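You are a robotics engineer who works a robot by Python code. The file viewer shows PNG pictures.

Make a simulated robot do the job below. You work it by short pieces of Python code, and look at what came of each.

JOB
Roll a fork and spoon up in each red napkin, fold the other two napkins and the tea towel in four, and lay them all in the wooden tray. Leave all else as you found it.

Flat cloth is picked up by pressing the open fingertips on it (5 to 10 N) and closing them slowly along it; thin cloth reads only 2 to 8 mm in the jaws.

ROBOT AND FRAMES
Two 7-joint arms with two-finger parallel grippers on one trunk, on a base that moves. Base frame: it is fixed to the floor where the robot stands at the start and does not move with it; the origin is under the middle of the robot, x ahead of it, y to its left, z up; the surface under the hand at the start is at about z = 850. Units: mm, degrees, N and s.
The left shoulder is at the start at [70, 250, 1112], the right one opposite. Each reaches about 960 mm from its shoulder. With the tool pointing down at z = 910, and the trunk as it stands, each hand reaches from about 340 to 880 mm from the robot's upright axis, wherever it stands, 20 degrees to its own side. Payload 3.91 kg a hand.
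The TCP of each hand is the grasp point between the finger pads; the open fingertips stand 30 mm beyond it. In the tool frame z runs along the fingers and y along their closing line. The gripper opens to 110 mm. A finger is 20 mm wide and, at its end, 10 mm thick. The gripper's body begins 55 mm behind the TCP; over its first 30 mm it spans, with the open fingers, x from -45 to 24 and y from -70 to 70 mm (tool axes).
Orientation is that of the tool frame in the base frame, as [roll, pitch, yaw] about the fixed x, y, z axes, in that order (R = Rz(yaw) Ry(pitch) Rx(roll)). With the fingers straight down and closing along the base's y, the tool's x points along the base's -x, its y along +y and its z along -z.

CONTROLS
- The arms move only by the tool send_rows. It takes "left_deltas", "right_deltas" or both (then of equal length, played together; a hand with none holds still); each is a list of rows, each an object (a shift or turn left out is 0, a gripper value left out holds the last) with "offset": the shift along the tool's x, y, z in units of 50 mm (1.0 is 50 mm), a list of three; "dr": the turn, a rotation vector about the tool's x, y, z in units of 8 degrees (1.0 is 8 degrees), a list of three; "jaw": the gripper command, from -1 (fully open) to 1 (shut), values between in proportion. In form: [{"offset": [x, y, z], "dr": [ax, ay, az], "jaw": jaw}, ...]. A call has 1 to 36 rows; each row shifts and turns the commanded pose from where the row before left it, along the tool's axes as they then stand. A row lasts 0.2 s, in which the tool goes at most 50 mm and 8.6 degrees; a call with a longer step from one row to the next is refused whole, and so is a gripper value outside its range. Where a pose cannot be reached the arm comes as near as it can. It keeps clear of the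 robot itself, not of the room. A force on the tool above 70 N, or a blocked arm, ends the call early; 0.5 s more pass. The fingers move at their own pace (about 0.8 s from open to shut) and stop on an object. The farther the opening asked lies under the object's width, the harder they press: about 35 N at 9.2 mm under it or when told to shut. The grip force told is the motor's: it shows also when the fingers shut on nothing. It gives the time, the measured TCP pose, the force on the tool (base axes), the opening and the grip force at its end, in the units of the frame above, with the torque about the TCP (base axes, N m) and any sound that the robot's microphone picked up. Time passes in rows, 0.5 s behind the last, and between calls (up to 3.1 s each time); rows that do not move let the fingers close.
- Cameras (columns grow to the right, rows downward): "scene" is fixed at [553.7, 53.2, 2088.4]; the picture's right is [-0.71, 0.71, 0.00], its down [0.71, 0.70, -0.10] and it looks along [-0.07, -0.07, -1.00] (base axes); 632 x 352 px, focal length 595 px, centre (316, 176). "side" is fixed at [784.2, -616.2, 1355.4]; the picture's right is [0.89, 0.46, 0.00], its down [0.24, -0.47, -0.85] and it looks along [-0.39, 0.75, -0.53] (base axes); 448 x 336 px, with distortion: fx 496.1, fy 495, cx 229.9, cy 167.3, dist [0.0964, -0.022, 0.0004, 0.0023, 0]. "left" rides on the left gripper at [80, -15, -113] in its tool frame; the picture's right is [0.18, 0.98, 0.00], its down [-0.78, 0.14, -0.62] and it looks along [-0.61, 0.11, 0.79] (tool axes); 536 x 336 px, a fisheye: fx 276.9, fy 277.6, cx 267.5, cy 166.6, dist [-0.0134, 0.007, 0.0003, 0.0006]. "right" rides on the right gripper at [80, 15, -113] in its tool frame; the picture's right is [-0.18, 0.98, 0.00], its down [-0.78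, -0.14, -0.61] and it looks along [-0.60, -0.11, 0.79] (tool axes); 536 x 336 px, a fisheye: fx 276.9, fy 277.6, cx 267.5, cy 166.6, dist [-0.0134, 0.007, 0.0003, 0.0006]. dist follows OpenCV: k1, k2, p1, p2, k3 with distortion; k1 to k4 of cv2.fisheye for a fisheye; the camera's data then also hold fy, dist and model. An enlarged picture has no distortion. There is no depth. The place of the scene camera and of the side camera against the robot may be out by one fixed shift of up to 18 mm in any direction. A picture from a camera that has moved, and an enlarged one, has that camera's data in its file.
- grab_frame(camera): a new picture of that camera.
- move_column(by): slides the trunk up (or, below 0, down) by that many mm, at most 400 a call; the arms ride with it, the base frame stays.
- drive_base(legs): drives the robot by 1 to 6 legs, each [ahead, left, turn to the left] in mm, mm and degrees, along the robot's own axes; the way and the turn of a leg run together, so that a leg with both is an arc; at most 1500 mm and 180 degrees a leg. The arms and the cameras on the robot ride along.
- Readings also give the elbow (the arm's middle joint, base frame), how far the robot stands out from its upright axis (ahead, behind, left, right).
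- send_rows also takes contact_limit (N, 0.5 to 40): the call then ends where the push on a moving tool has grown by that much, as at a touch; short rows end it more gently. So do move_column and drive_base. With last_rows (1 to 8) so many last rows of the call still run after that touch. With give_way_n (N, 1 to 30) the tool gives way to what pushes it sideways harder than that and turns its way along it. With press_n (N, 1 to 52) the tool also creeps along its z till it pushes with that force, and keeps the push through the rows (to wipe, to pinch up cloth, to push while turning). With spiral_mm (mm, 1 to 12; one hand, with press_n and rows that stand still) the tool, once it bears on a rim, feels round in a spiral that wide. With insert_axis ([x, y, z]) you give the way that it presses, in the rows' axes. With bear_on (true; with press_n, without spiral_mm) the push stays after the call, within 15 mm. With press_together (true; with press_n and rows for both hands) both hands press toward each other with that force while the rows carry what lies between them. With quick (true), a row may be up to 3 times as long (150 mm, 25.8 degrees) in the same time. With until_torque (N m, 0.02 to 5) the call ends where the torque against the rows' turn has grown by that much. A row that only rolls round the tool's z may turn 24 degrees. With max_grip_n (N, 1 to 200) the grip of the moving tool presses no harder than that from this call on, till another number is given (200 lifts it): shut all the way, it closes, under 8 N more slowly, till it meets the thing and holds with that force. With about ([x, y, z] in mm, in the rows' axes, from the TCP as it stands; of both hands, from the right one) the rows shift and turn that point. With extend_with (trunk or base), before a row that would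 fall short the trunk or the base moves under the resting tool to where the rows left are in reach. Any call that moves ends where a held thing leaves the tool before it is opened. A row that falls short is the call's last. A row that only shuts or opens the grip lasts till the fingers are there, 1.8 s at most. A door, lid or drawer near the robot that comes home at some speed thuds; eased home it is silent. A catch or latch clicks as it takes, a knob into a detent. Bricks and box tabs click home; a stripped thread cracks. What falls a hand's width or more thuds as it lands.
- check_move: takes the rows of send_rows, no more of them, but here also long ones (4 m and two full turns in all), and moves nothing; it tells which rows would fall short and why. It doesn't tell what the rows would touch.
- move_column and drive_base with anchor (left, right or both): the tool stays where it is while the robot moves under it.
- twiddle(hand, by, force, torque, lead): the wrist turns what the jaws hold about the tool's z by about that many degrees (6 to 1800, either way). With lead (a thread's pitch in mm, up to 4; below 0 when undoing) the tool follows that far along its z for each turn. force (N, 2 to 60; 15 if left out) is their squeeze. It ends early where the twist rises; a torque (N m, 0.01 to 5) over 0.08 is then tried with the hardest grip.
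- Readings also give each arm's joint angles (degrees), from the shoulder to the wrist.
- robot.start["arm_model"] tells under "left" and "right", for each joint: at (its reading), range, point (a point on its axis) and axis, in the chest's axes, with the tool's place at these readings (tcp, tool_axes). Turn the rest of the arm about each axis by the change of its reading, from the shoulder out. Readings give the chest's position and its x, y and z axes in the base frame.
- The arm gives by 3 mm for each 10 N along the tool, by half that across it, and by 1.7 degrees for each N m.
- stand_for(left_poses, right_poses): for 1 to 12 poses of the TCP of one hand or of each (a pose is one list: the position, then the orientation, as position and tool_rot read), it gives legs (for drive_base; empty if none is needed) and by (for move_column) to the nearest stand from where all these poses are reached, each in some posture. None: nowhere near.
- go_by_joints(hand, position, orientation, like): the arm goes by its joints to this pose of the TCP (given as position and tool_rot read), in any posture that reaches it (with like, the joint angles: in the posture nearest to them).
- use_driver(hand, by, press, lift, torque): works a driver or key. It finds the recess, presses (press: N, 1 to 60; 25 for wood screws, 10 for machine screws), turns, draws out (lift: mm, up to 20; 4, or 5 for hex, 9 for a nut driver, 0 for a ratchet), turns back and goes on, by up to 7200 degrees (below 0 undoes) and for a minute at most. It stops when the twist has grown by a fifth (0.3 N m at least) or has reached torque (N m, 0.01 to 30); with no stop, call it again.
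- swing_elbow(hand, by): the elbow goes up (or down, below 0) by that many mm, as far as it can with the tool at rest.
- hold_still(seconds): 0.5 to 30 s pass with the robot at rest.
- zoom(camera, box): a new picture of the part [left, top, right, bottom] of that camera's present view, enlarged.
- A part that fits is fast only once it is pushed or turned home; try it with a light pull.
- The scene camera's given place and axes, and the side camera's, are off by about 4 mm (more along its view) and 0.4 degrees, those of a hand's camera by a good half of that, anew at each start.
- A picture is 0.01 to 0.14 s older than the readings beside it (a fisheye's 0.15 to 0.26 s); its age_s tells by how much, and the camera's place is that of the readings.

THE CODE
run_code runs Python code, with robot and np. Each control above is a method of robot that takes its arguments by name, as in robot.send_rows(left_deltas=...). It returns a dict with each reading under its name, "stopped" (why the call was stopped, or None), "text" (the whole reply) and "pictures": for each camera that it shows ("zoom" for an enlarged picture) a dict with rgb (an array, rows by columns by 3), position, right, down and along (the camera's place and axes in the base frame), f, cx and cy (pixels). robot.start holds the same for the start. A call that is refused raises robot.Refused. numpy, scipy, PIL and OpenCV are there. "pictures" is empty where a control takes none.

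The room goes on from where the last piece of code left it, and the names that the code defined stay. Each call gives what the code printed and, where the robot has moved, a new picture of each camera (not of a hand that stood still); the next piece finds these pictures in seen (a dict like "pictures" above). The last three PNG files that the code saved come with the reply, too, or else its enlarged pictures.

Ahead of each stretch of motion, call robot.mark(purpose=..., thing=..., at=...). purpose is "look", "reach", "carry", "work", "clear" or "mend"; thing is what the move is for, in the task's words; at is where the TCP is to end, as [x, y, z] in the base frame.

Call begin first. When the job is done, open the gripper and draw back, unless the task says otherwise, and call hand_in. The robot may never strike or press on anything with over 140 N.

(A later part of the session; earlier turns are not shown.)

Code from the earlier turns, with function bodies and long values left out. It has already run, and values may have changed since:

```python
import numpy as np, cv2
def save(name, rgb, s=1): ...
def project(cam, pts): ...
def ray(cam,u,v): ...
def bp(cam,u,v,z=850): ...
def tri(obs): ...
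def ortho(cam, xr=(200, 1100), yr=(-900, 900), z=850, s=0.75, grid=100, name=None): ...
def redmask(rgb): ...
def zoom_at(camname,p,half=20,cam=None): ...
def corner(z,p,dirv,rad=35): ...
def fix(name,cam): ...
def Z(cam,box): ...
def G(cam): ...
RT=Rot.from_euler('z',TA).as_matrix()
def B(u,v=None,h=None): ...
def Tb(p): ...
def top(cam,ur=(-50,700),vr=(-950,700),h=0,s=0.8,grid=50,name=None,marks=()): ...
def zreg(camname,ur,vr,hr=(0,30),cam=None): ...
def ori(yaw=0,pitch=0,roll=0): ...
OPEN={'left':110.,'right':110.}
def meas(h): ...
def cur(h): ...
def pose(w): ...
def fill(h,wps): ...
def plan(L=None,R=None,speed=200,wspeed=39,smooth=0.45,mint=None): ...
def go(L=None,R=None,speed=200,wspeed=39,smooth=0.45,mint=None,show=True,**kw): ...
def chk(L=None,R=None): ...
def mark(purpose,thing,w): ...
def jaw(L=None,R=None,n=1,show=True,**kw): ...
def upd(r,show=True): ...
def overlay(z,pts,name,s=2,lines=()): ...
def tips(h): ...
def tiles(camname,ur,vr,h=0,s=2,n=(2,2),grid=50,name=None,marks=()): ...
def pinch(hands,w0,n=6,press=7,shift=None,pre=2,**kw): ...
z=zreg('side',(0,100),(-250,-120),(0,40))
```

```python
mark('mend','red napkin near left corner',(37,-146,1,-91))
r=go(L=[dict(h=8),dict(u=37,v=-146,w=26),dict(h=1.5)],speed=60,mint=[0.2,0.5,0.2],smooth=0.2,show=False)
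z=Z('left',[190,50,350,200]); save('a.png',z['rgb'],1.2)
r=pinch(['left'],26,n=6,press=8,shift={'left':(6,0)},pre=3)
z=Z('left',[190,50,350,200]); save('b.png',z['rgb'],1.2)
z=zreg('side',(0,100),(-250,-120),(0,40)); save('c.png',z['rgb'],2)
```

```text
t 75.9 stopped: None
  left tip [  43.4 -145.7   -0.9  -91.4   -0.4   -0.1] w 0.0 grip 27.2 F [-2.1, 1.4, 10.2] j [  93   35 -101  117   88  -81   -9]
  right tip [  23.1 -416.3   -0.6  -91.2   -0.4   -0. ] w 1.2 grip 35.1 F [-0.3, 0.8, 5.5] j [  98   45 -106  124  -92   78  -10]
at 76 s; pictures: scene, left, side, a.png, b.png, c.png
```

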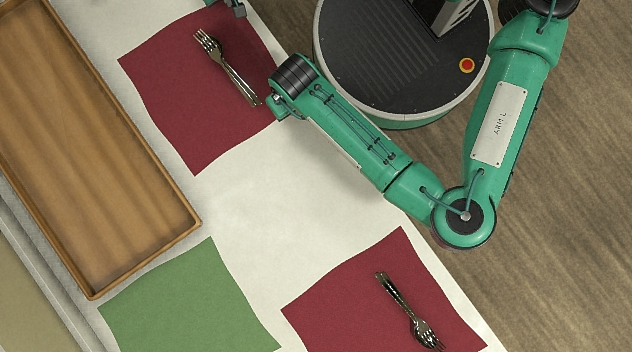

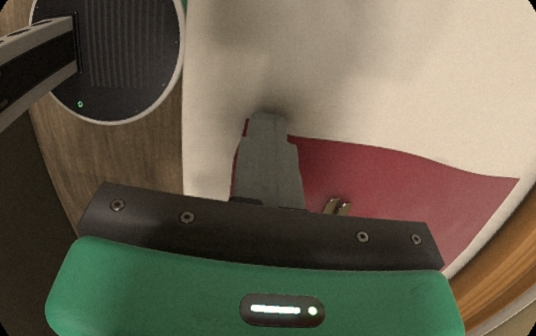

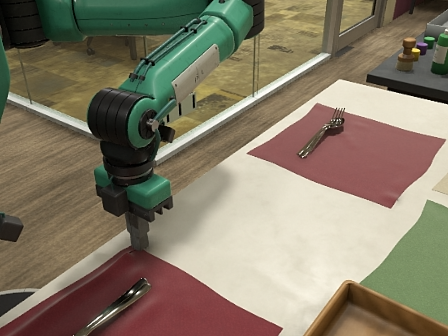

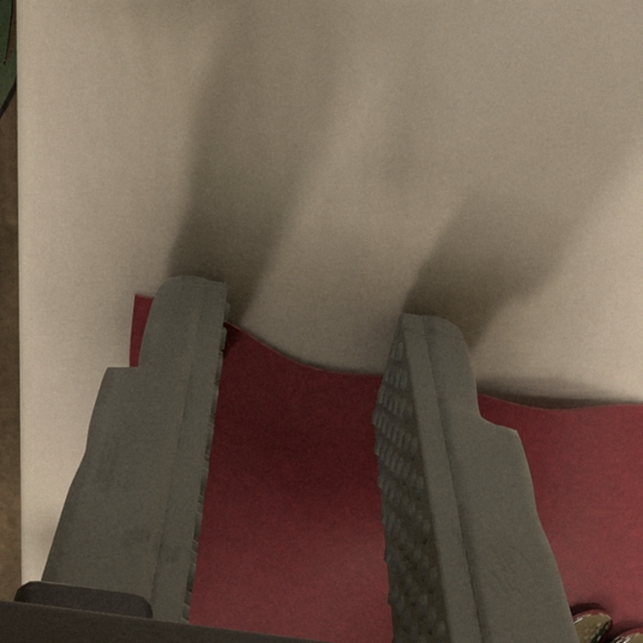

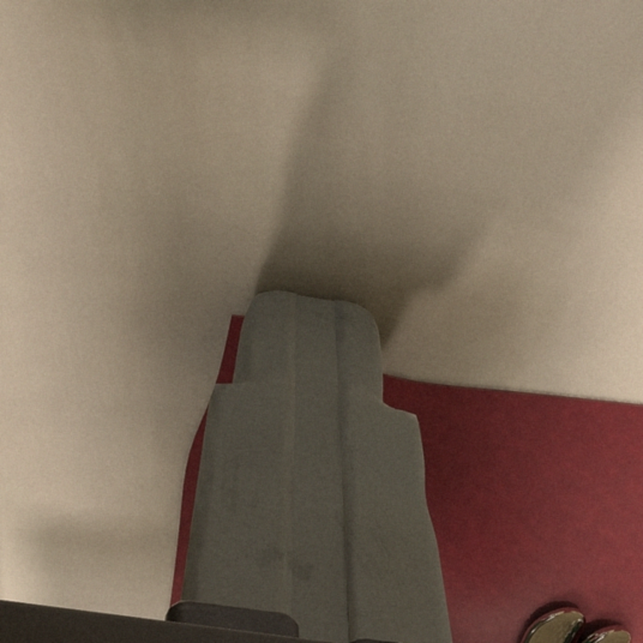

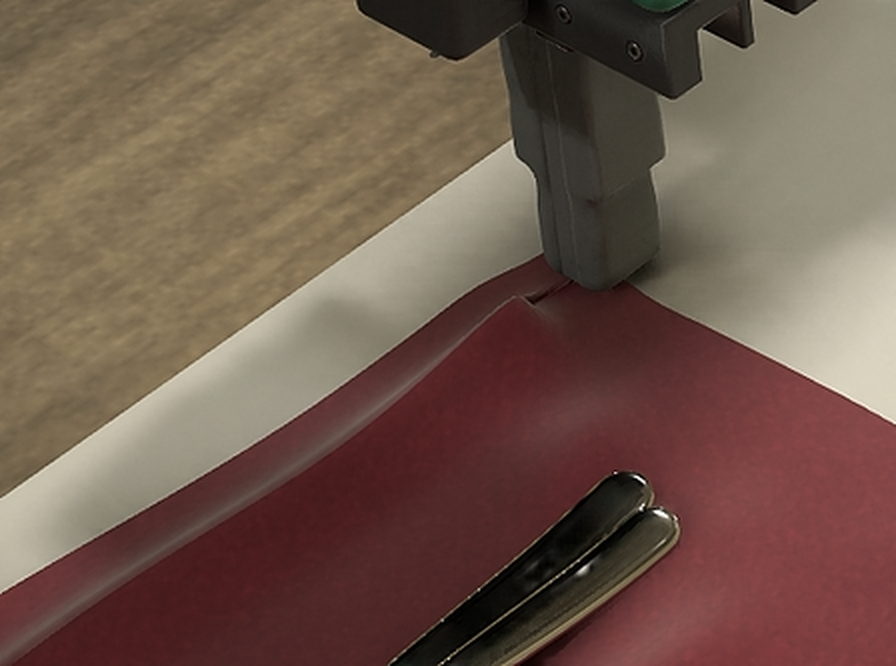

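```python
r=go(L=[dict(h=12),dict(u=30,v=-160,h=16,w=30)],speed=60,mint=[0.3,0.5],smooth=0.2)
tiles('left',(-10,120),(-220,-110),h=0,s=6,n=(1,1),name='a.png',grid=10)
z=zreg('side',(0,100),(-250,-120),(0,40)); save('c.png',z['rgb'],2)
```

```text
rows 6
t 77.4 stopped: None
  left tip [  30.5 -160.5   12.8  -91.3   -0.3   -0. ] w 30.2 grip 0.1 F [-0.2, 0.2, 0.4] j [ 94  33 -99 118  89 -82  -6]
  right tip [  23.2 -416.2   -0.6  -91.2   -0.4   -0. ] w 1.2 grip 34.6 F [-1.2, 1.0, 6.7] j [  98   45 -106  124  -92   78  -10]
at 77 s; pictures: scene, left, side, a.png, c.png
```

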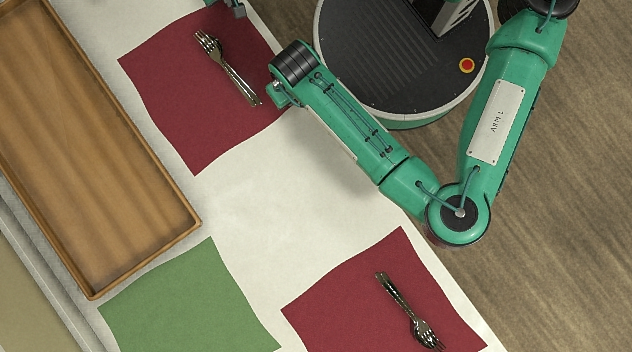

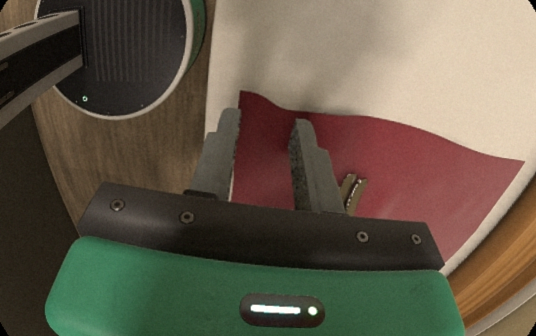

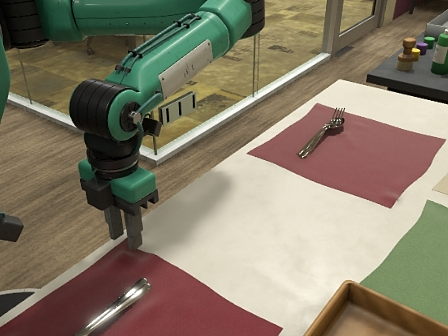

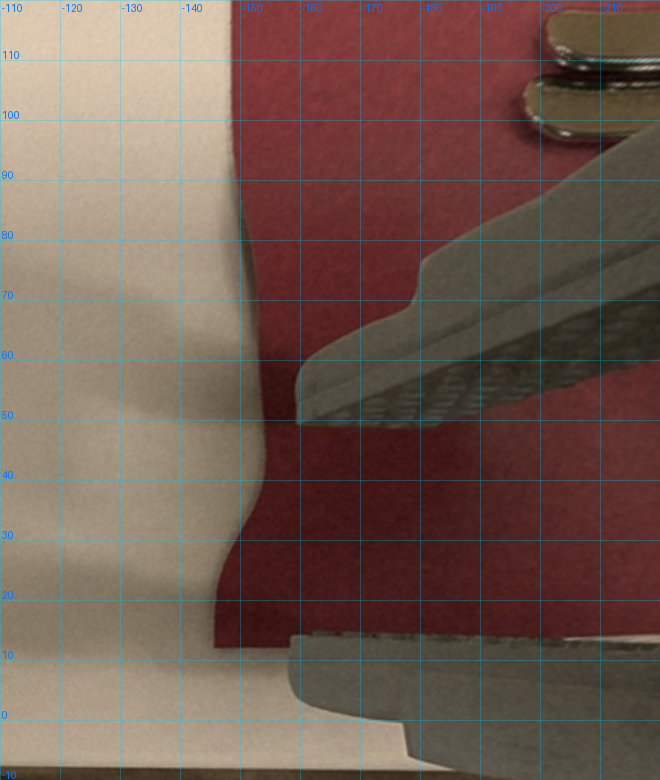

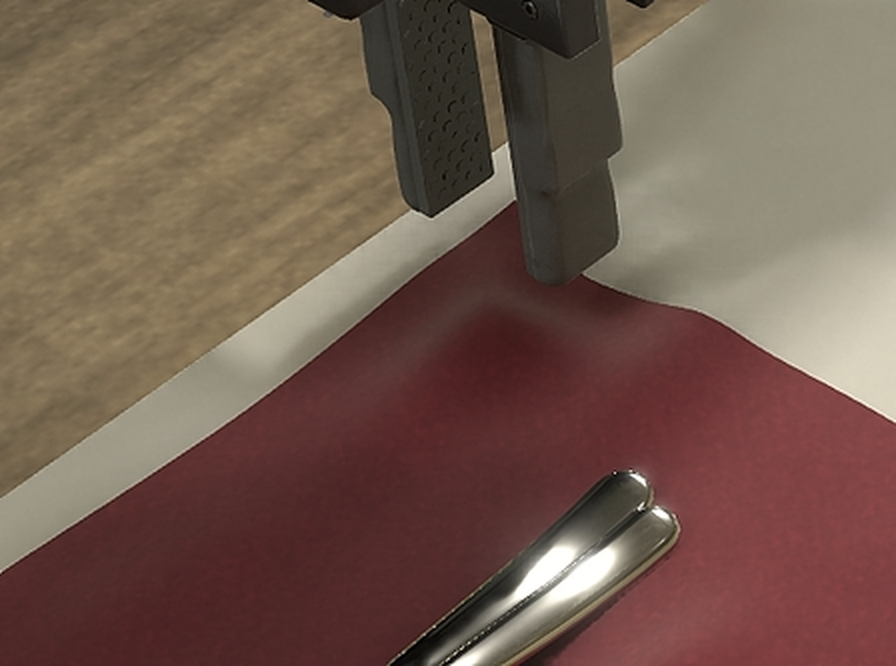

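```python
r=go(L=[dict(u=20.5,v=-171,h=10,w=24),dict(h=1.5)],speed=60,mint=[0.3,0.2],smooth=0.2,show=False)
z=Z('left',[190,50,350,200]); save('a.png',z['rgb'],1.2)
r=pinch(['left'],24,n=6,press=7,shift={'left':(11,0)},pre=3)
z=Z('left',[190,50,350,200]); save('b.png',z['rgb'],1.2)
z=zreg('side',(0,100),(-250,-120),(0,40)); save('c.png',z['rgb'],2)
```

```text
t 81.0 stopped: None
  left tip [  30.6 -171.5   -1.1  -91.3   -0.3    0.2] w 0.0 grip 27.5 F [-1.6, 0.4, 6.3] j [  93   31 -100  117   88  -82   -5]
  right tip [  23.1 -416.2   -0.6  -91.2   -0.4    0.1] w 1.2 grip 35.0 F [-0.5, 1.0, 6.5] j [  98   45 -106  124  -92   78  -10]
at 81 s; pictures: scene, left, side, a.png, b.png, c.png
```

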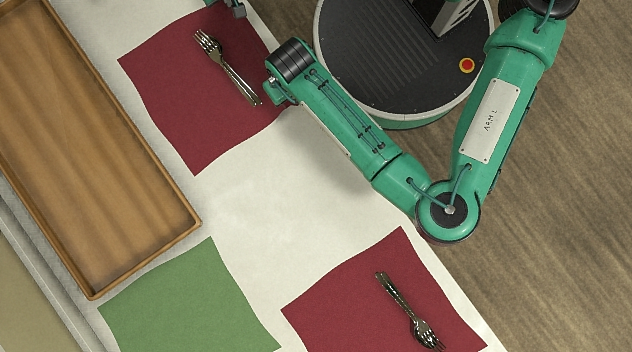

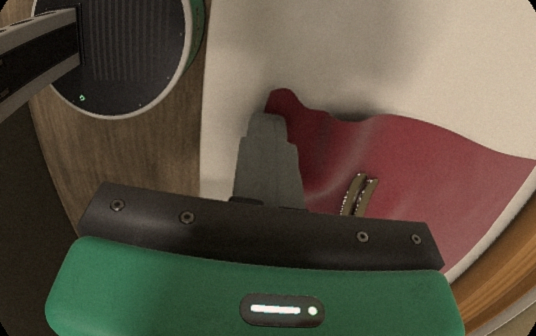

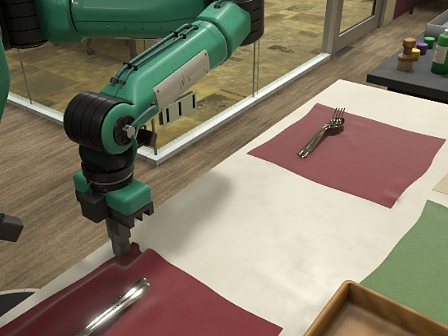

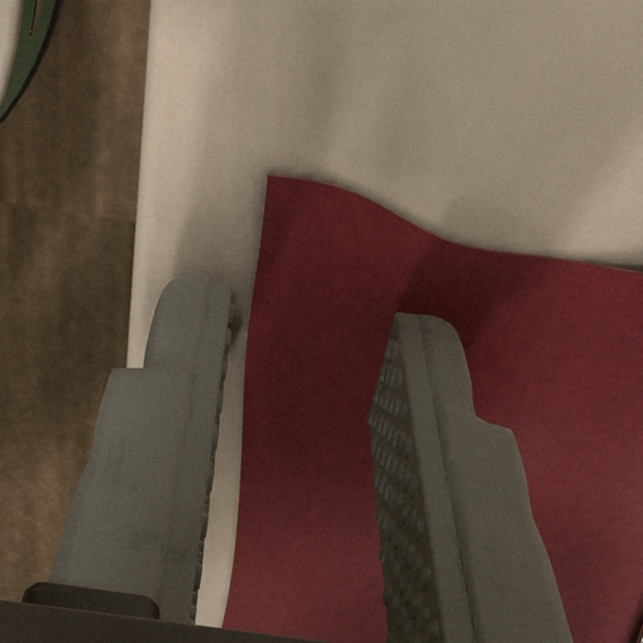

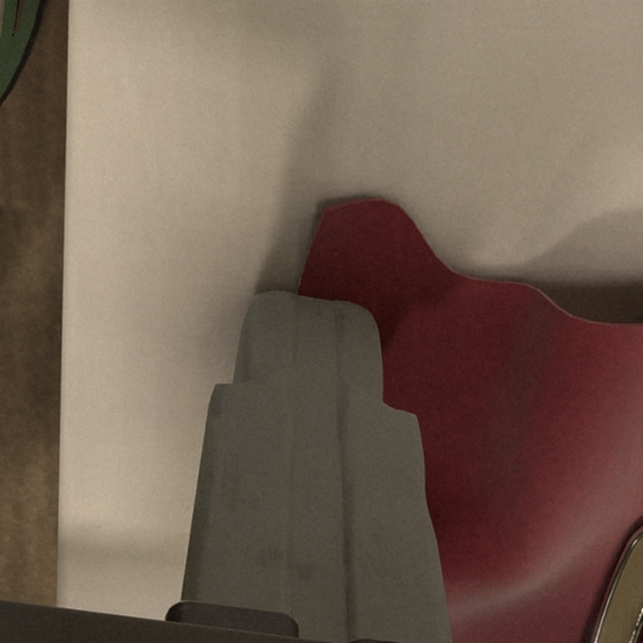

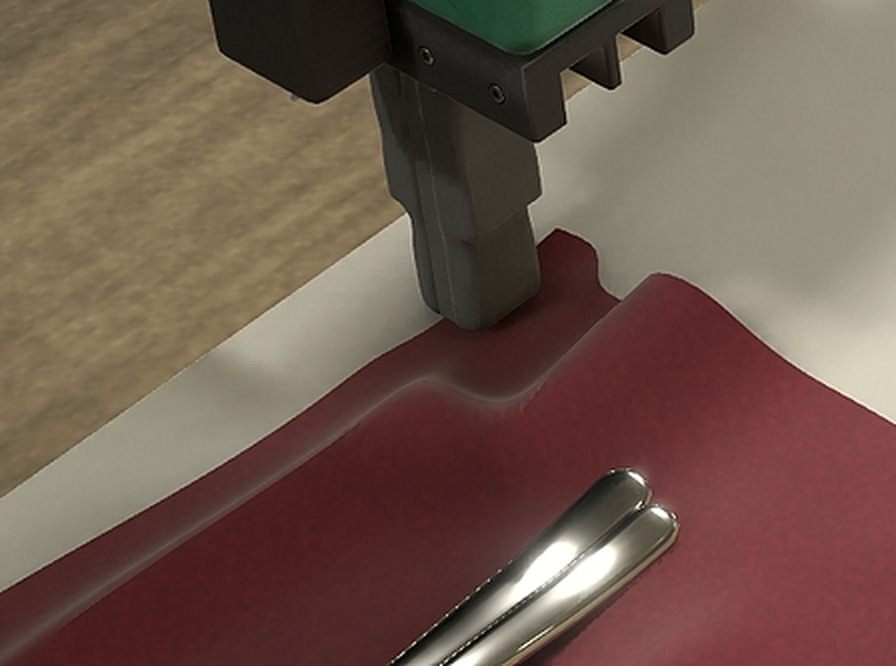

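```python
r=go(L=[dict(h=12),dict(u=38,v=-166,h=14,w=37)],speed=60,mint=[0.3,0.5],smooth=0.2)
tiles('left',(-10,120),(-220,-110),h=0,s=6,n=(1,1),name='a.png',grid=10)
z=zreg('side',(0,100),(-250,-120),(0,40)); save('c.png',z['rgb'],2)
```

```text
rows 6
t 82.6 stopped: None
  left tip [  38.6 -165.2   11.1  -91.3   -0.1    0.3] w 37.1 grip 0.0 F [-0.2, -0.2, 0.2] j [ 94  32 -99 117  89 -83  -7]
  right tip [  23.2 -416.2   -0.6  -91.2   -0.4   -0. ] w 1.2 grip 35.3 F [-1.3, 0.6, 6.7] j [  98   45 -106  124  -92   78  -10]
at 83 s; pictures: scene, left, side, a.png, c.png
```

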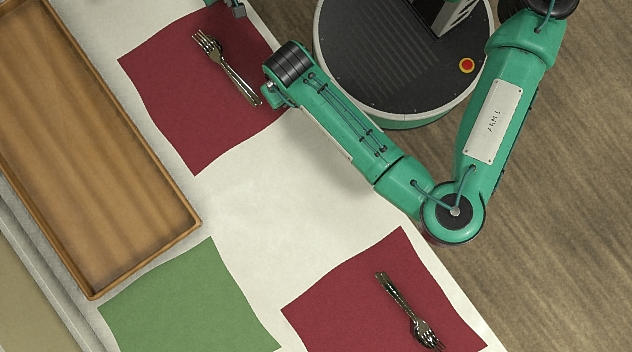

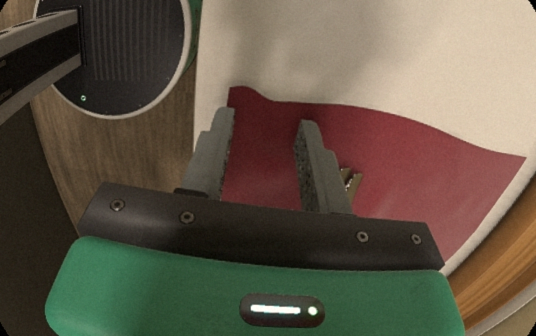

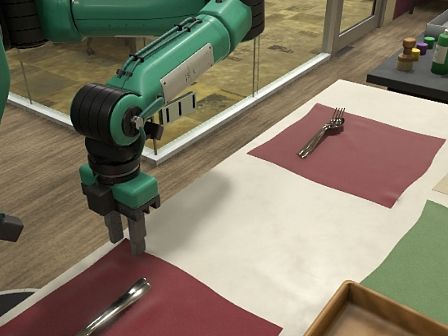

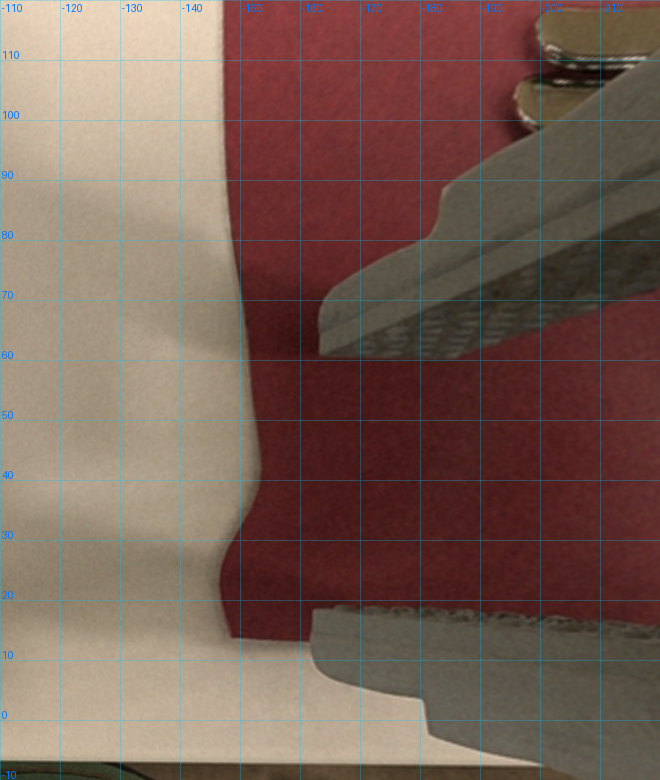

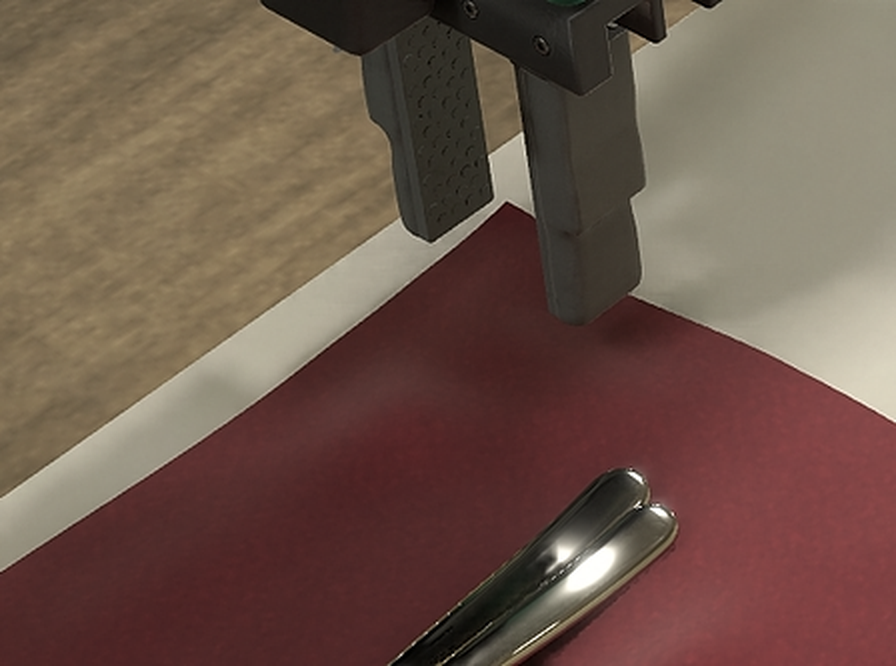

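```python
r=go(L=[dict(u=38,v=-169,h=1.5)],speed=50,smooth=0.2,show=False)
r=pinch(['left'],37,n=8,press=7,shift={'left':(10,0)},pre=3)
z=Z('left',[190,50,350,200]); save('b.png',z['rgb'],1.2)
z=zreg('side',(0,100),(-250,-120),(0,40)); save('c.png',z['rgb'],2)
```

```text
t 86.4 stopped: None
  left tip [  47.4 -169.7   -0.9  -91.1   -0.3    0.4] w 2.0 grip 34.6 F [-0.6, -0.2, 5.8] j [ 92  31 -99 115  88 -82  -8]
  right tip [  23.1 -416.2   -0.6  -91.2   -0.4    0.1] w 1.2 grip 34.7 F [-0.9, 0.9, 7.2] j [  98   45 -106  124  -92   78  -10]
at 86 s; pictures: scene, left, side, b.png, c.png
```

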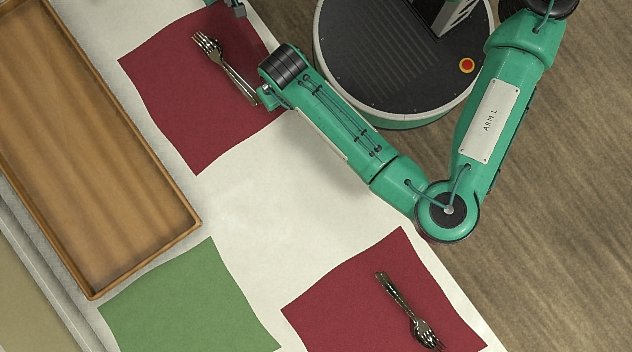

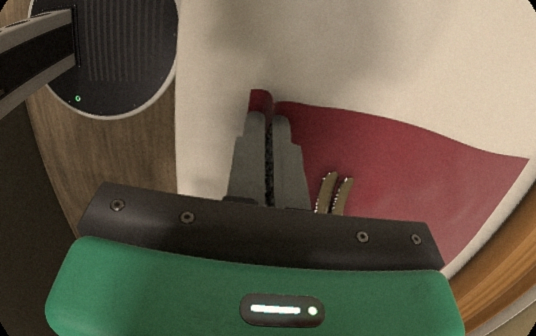

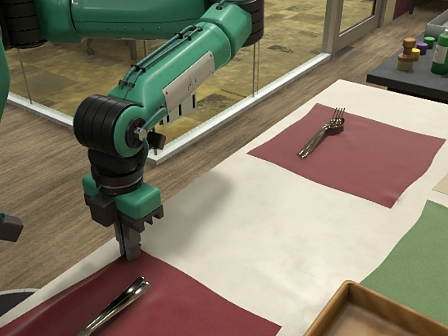

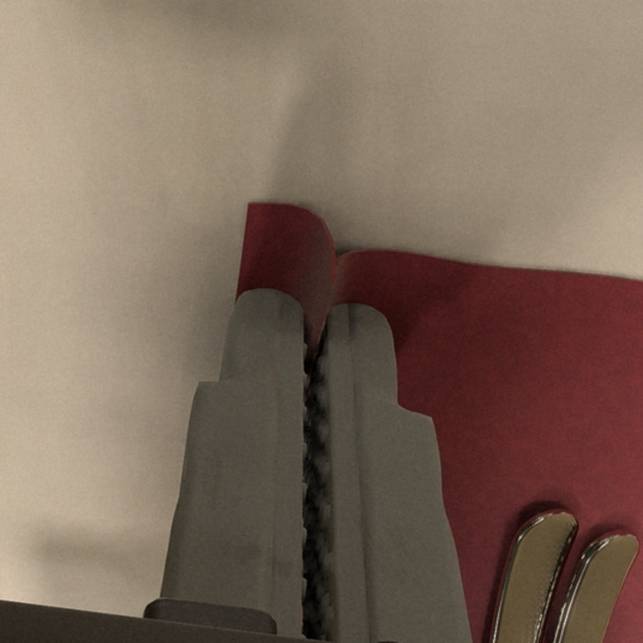

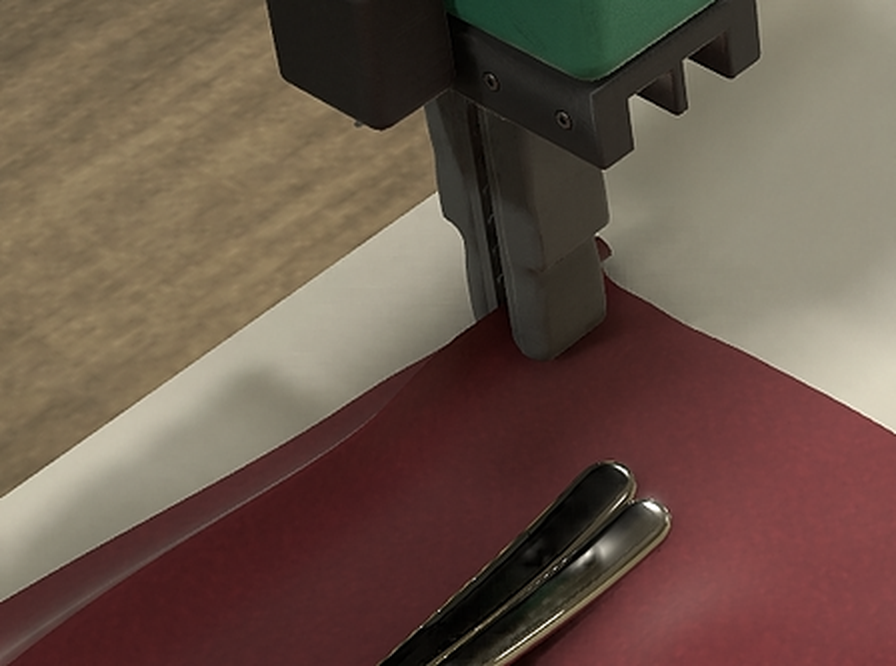

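```python
tiles('scene',(-20,180),(-450,-120),h=12,s=3,n=(1,2),name='a.png',grid=25)
mark('work','fold the red napkin edge over the cutlery',(131,-170,18,-91,35))
Lp=[(56,22,3),(74,36,10),(98,43,18),(120,37,26),(130,26,32),(132,18,35)]
Rp=[(38,28,3),(62,48,10),(90,57,18),(115,53,26),(130,39,32),(134,27,35)]
r=go(L=[dict(u=a,h=b,pitch=c,v=-171) for a,b,c in Lp],R=[dict(u=a,h=b,pitch=c,v=-415) for a,b,c in Rp],speed=80,smooth=0.35)
tiles('scene',(30,230),(-460,-120),h=15,s=3,n=(1,2),name='b.png',grid=25)
z=Z('right',[170,0,370,180]); save('c.png',z['rgb'],1.4)
```

```text
rows 13
t 89.4 stopped: None
  left tip [ 132.6 -170.8   15.4  -91.    35.     0.3] w 2.0 grip 35.4 F [-0.5, -1.2, -1.4] j [  87   18  -95   71  117 -105  -36]
  right tip [ 133.9 -415.5   23.5  -91.4   35.4   -0.1] w 1.2 grip 35.1 F [-0.9, 0.5, 0.9] j [  92   28 -102   76  -60  104  -40]
at 89 s; pictures: scene, right, left, side, a.png, b.png, c.png
```

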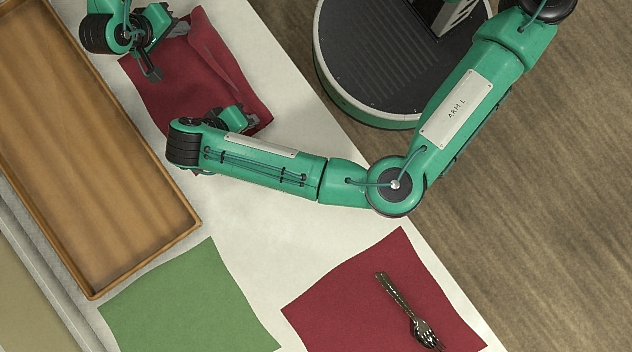

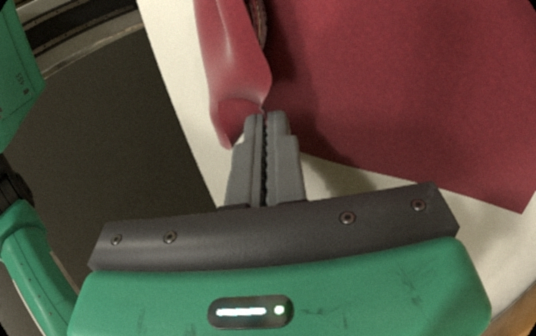

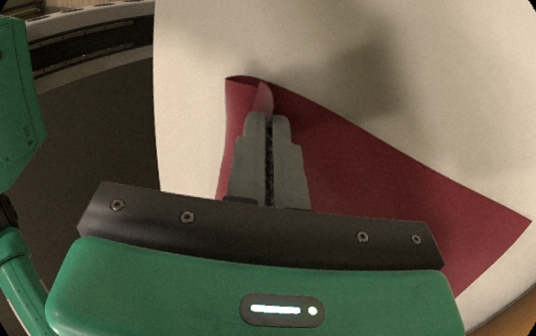

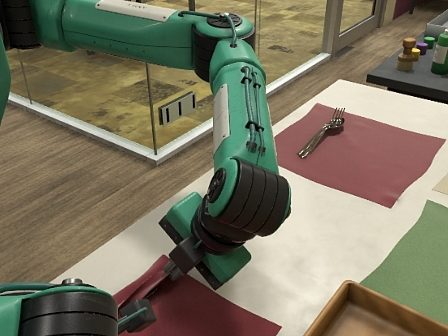

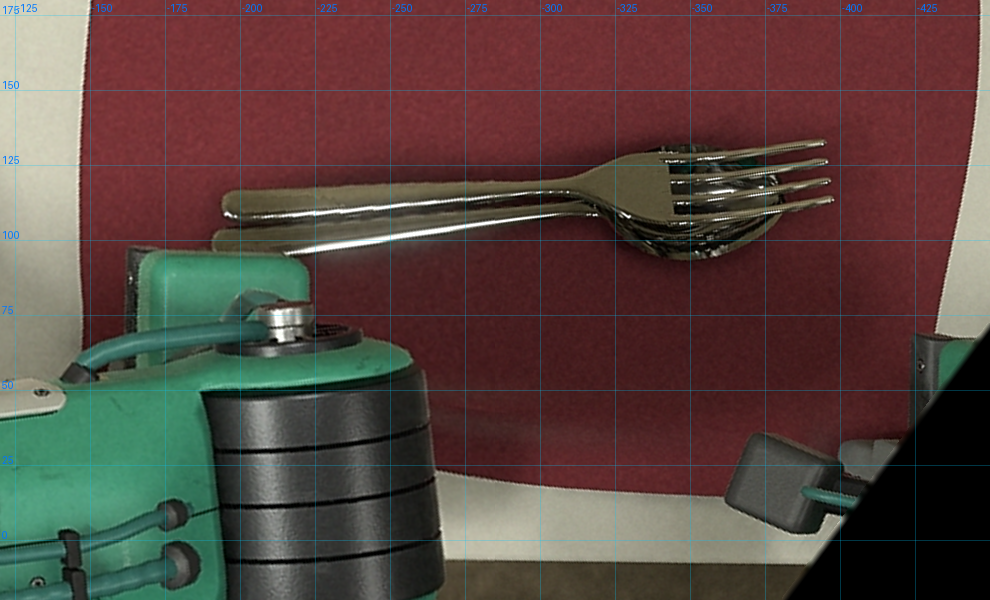

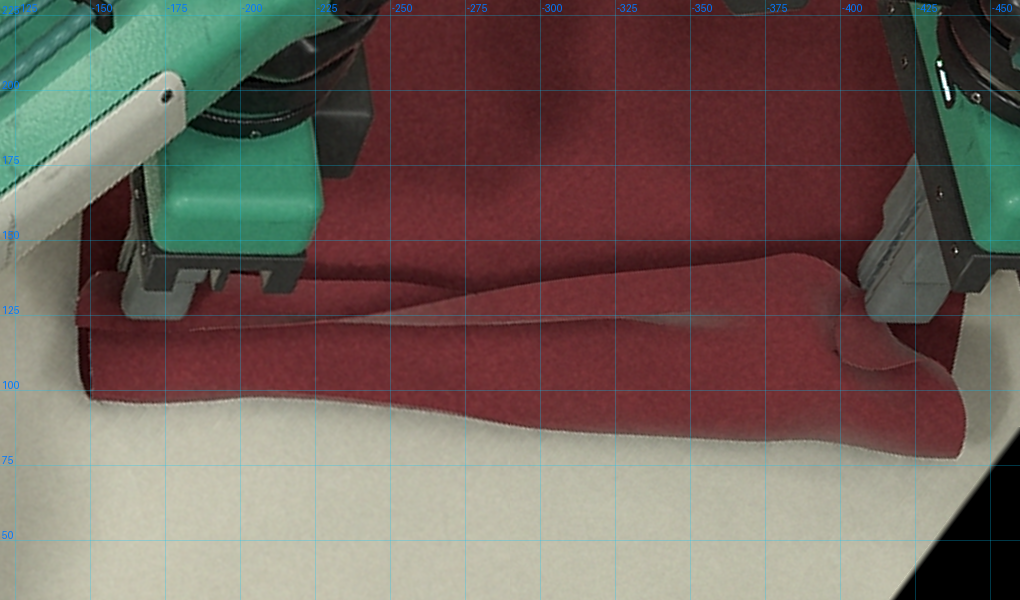

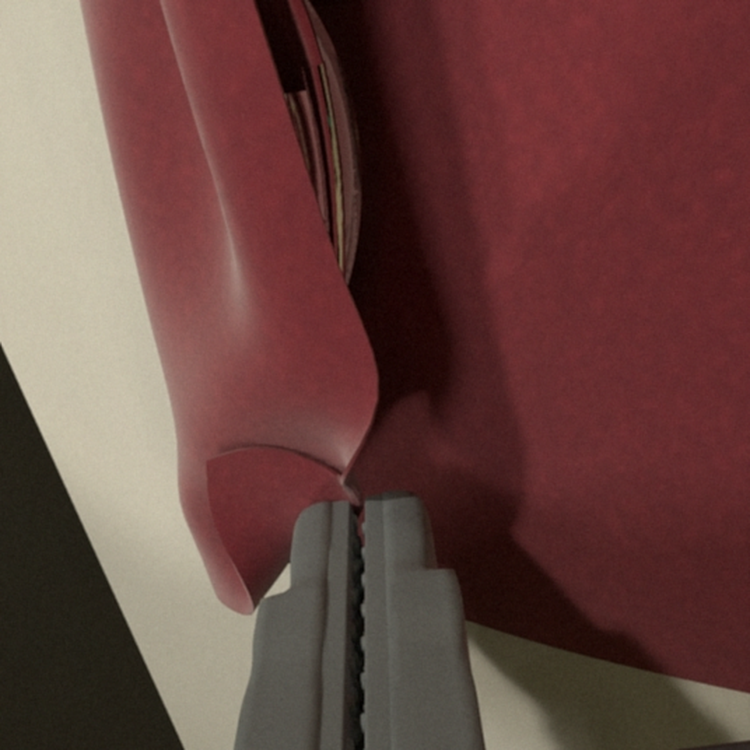

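```python
r=go(L=[dict(u=135,h=12),dict(w=16,u=139),dict(u=165,h=30,pitch=30,w=25)],R=[dict(u=140,h=17),dict(w=16,u=144),dict(u=170,h=35,pitch=30,w=25)],speed=80,mint=[0.3,0.4,0.4],smooth=0.25,show=False)
mark('reach','red napkin far corners',(275,-173,40,-91))
r=go(L=[dict(u=272,v=-173,h=45,pitch=0,w=37)],R=[dict(u=260,v=-432,h=45,pitch=0,w=37)],speed=160)
tiles('scene',(30,340),(-470,-120),h=8,s=2.8,n=(2,2),name='a.png',grid=25)
z=zreg('side',(60,180),(-330,-130),(0,40)); save('b.png',z['rgb'],2)
z=Z('right',[0,0,260,260]); save('c.png',z['rgb'],1.6)
```

```text
rows 7
t 93.5 stopped: None
  left tip [ 271.8 -173.    44.9  -91.2   -0.     0.3] w 38.1 grip 0.1 F [-0.2, 0.3, 0.1] j [ 94  17 -97  68  96 -86 -40]
  right tip [ 259.6 -432.1   45.5  -91.3    0.2    0.1] w 36.3 grip 0.1 F [-0.2, 0.0, 0.0] j [  98   30 -103   78  -81   83  -43]
at 94 s; pictures: scene, right, left, side, a.png, b.png, c.png
```

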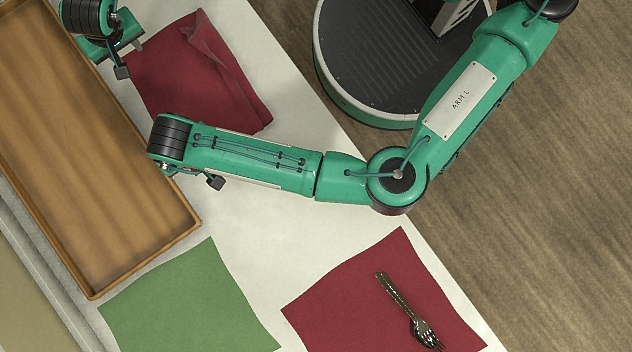

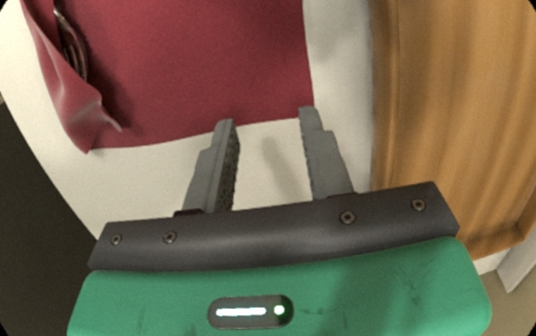

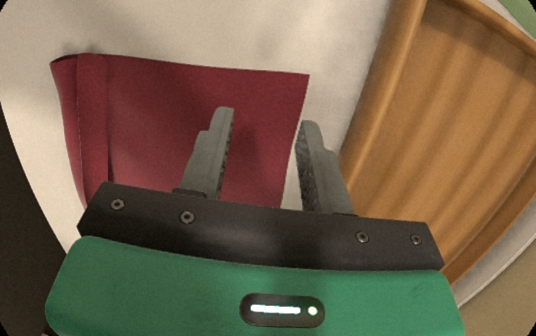

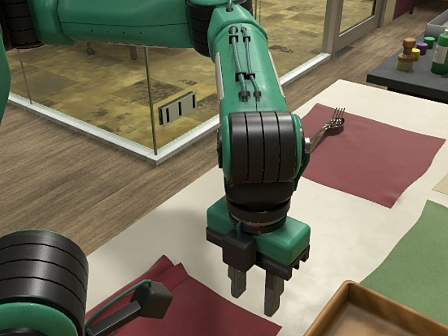

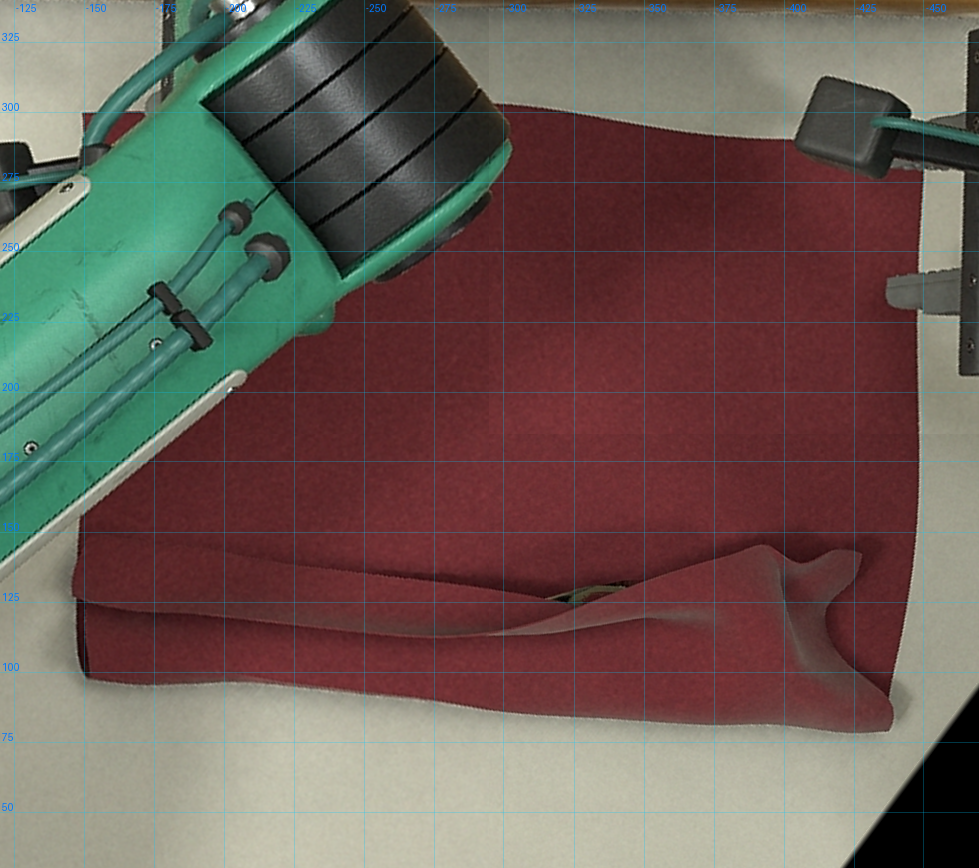

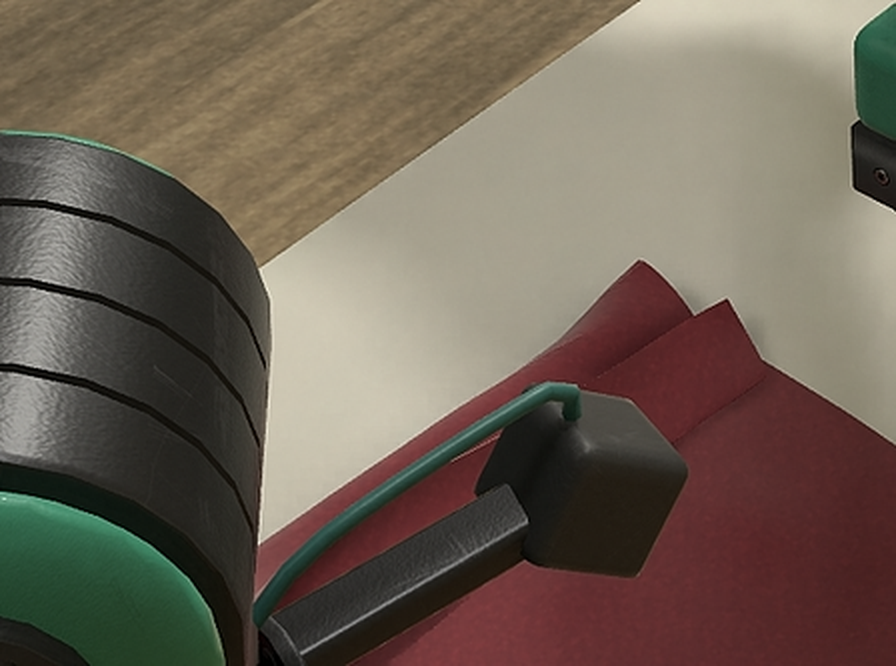

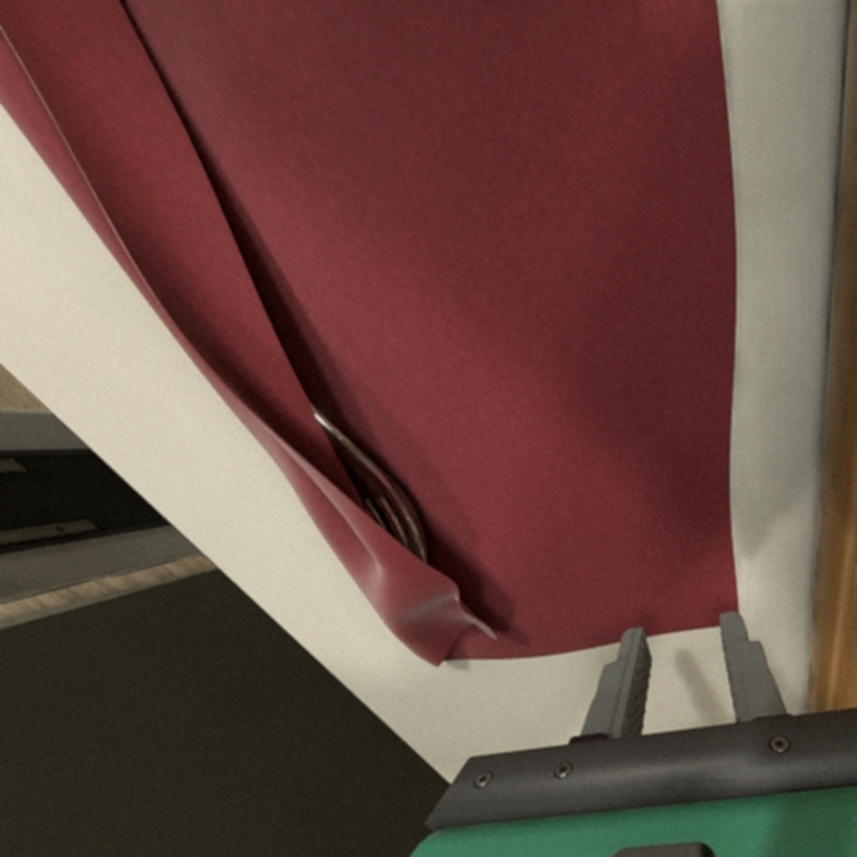

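```python
tiles('left',(220,340),(-240,-120),h=0,s=5,n=(1,1),name='a.png',grid=10)
tiles('right',(220,340),(-480,-350),h=0,s=5,n=(1,1),name='b.png',grid=10)
r=chk(L=[dict(u=296,v=-174.5,h=30,yaw=0),dict(h=1),dict(u=150,h=130,pitch=-15),dict(u=30,h=10,pitch=-35)],R=[dict(u=286,v=-425,h=30,yaw=-2),dict(h=1),dict(u=150,h=130,pitch=-15),dict(u=30,h=10,pitch=-35)])
```

```text
every row is in reach
at 94 s; pictures: scene, side, a.png, b.png
```

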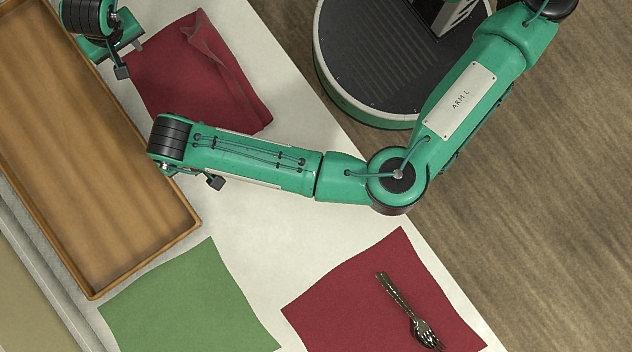

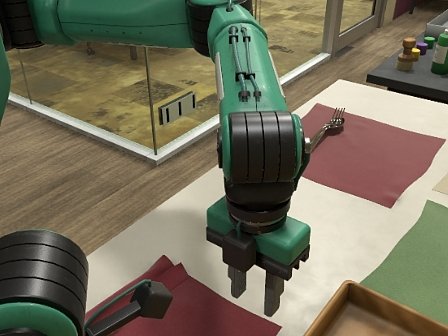

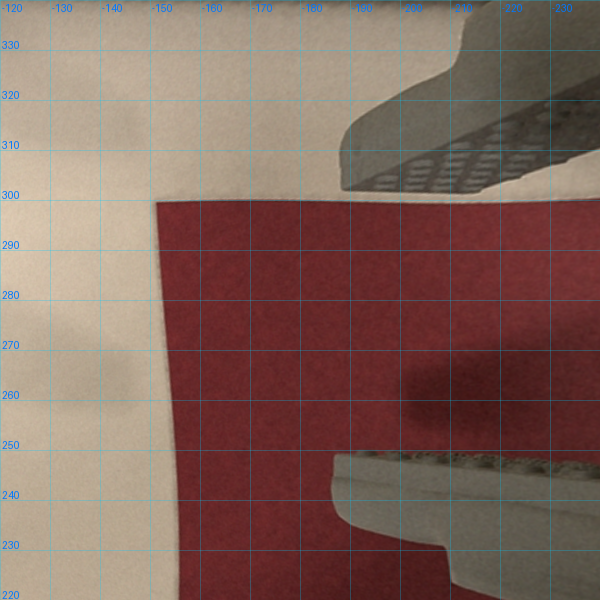

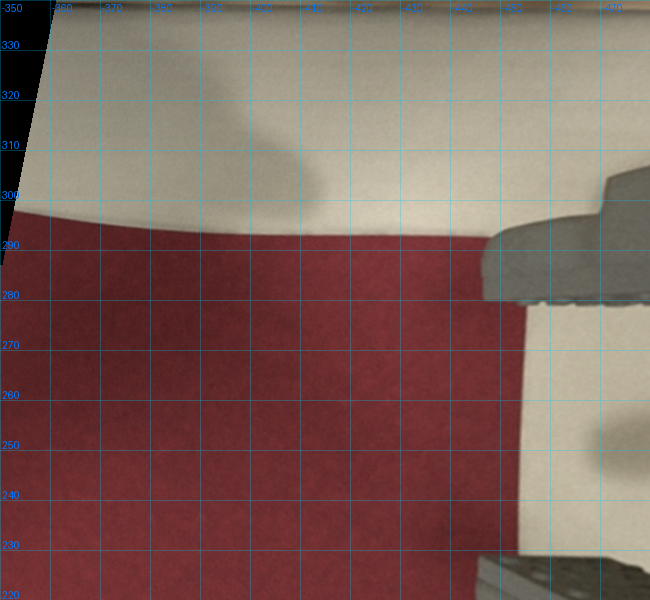

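```python
mark('reach','red napkin far corners',(295,-175.5,1,0))
r=go(L=[dict(u=295,v=-175.5,h=20,yaw=0,pitch=0,roll=0,w=37),dict(h=1.5)],R=[dict(u=287,v=-429.5,h=20,yaw=0,pitch=0,roll=0,w=37),dict(h=1.2)],speed=[160,60])
z=Z('left',[190,50,350,200]); save('a.png',z['rgb'],1.2)
z=Z('right',[190,50,350,200]); save('b.png',z['rgb'],1.2)
```

```text
rows 16
t 97.8 stopped: None
  left tip [ 294.7 -176.     1.7   -0.4    0.    -0. ] w 38.1 grip 0.1 F [-0.3, 0.4, 0.6] j [  92   14 -101   61   97  -82   46]
  right tip [ 287.2 -429.6    2.1   -0.2   -0.3   -0.3] w 36.3 grip 0.0 F [-0.1, -0.2, 0.1] j [  92   27 -100   70  -86   82 -137]
at 98 s; pictures: scene, right, left, side, a.png, b.png
```

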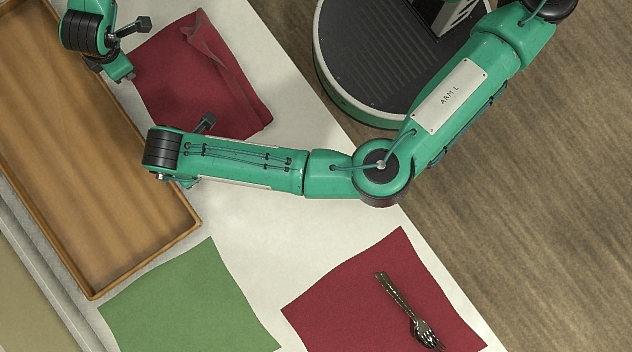

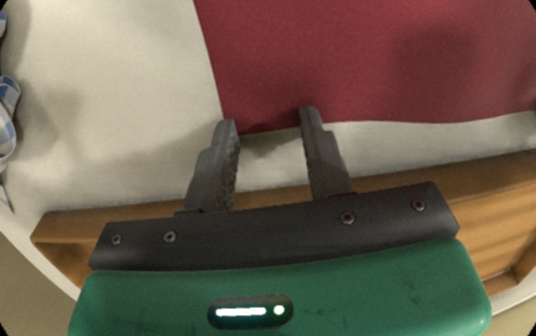

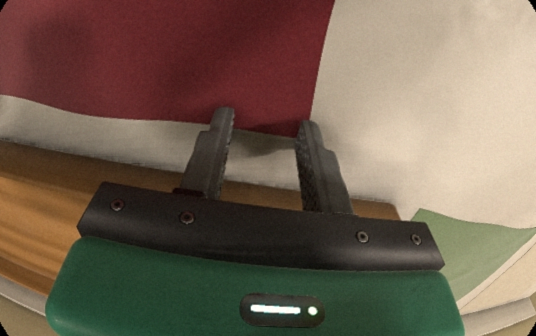

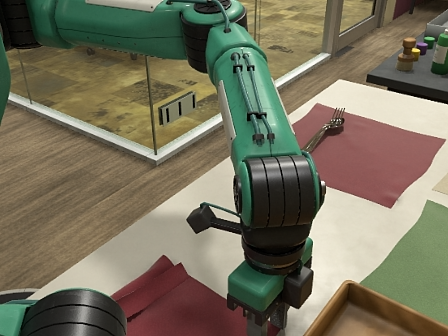

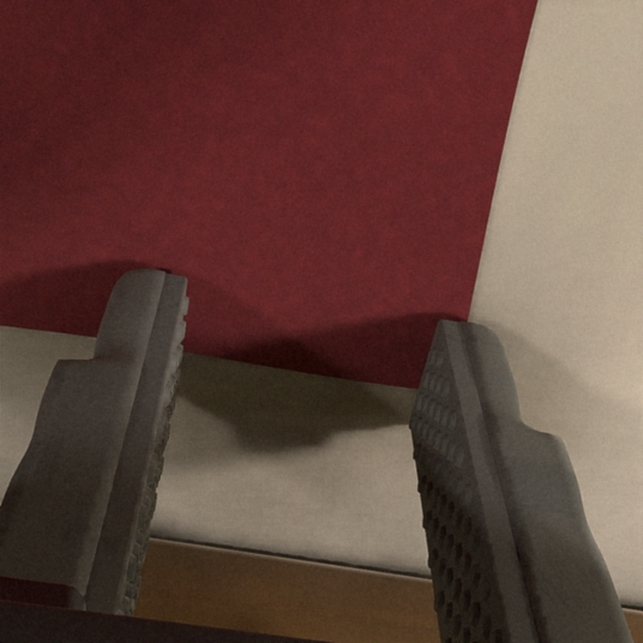

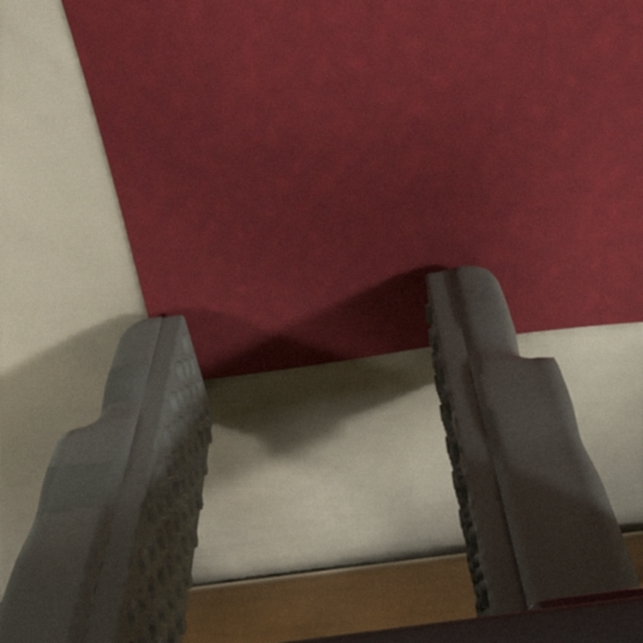

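```python
r=pinch(['left','right'],37,n=8,press=7,shift={'left':(0,-16),'right':(0,16)},pre=3)
z=Z('left',[190,50,350,200]); save('a.png',z['rgb'],1.2)
z=Z('right',[190,50,350,200]); save('b.png',z['rgb'],1.2)
```

```text
t 105.1 stopped: None
  left tip [ 294.9 -191.9   -0.8    0.2   -0.1   -0.1] w 2.6 grip 3.9 F [-1.0, 0.3, 8.7] j [  91   11 -100   59   96  -82   47]
  right tip [ 287.7 -413.6   -1.6   -0.    -0.2   -0.2] w 0.0 grip 26.9 F [-0.8, -0.8, 6.2] j [  92   25 -100   69  -86   82 -136]
at 105 s; pictures: scene, right, left, side, a.png, b.png
```

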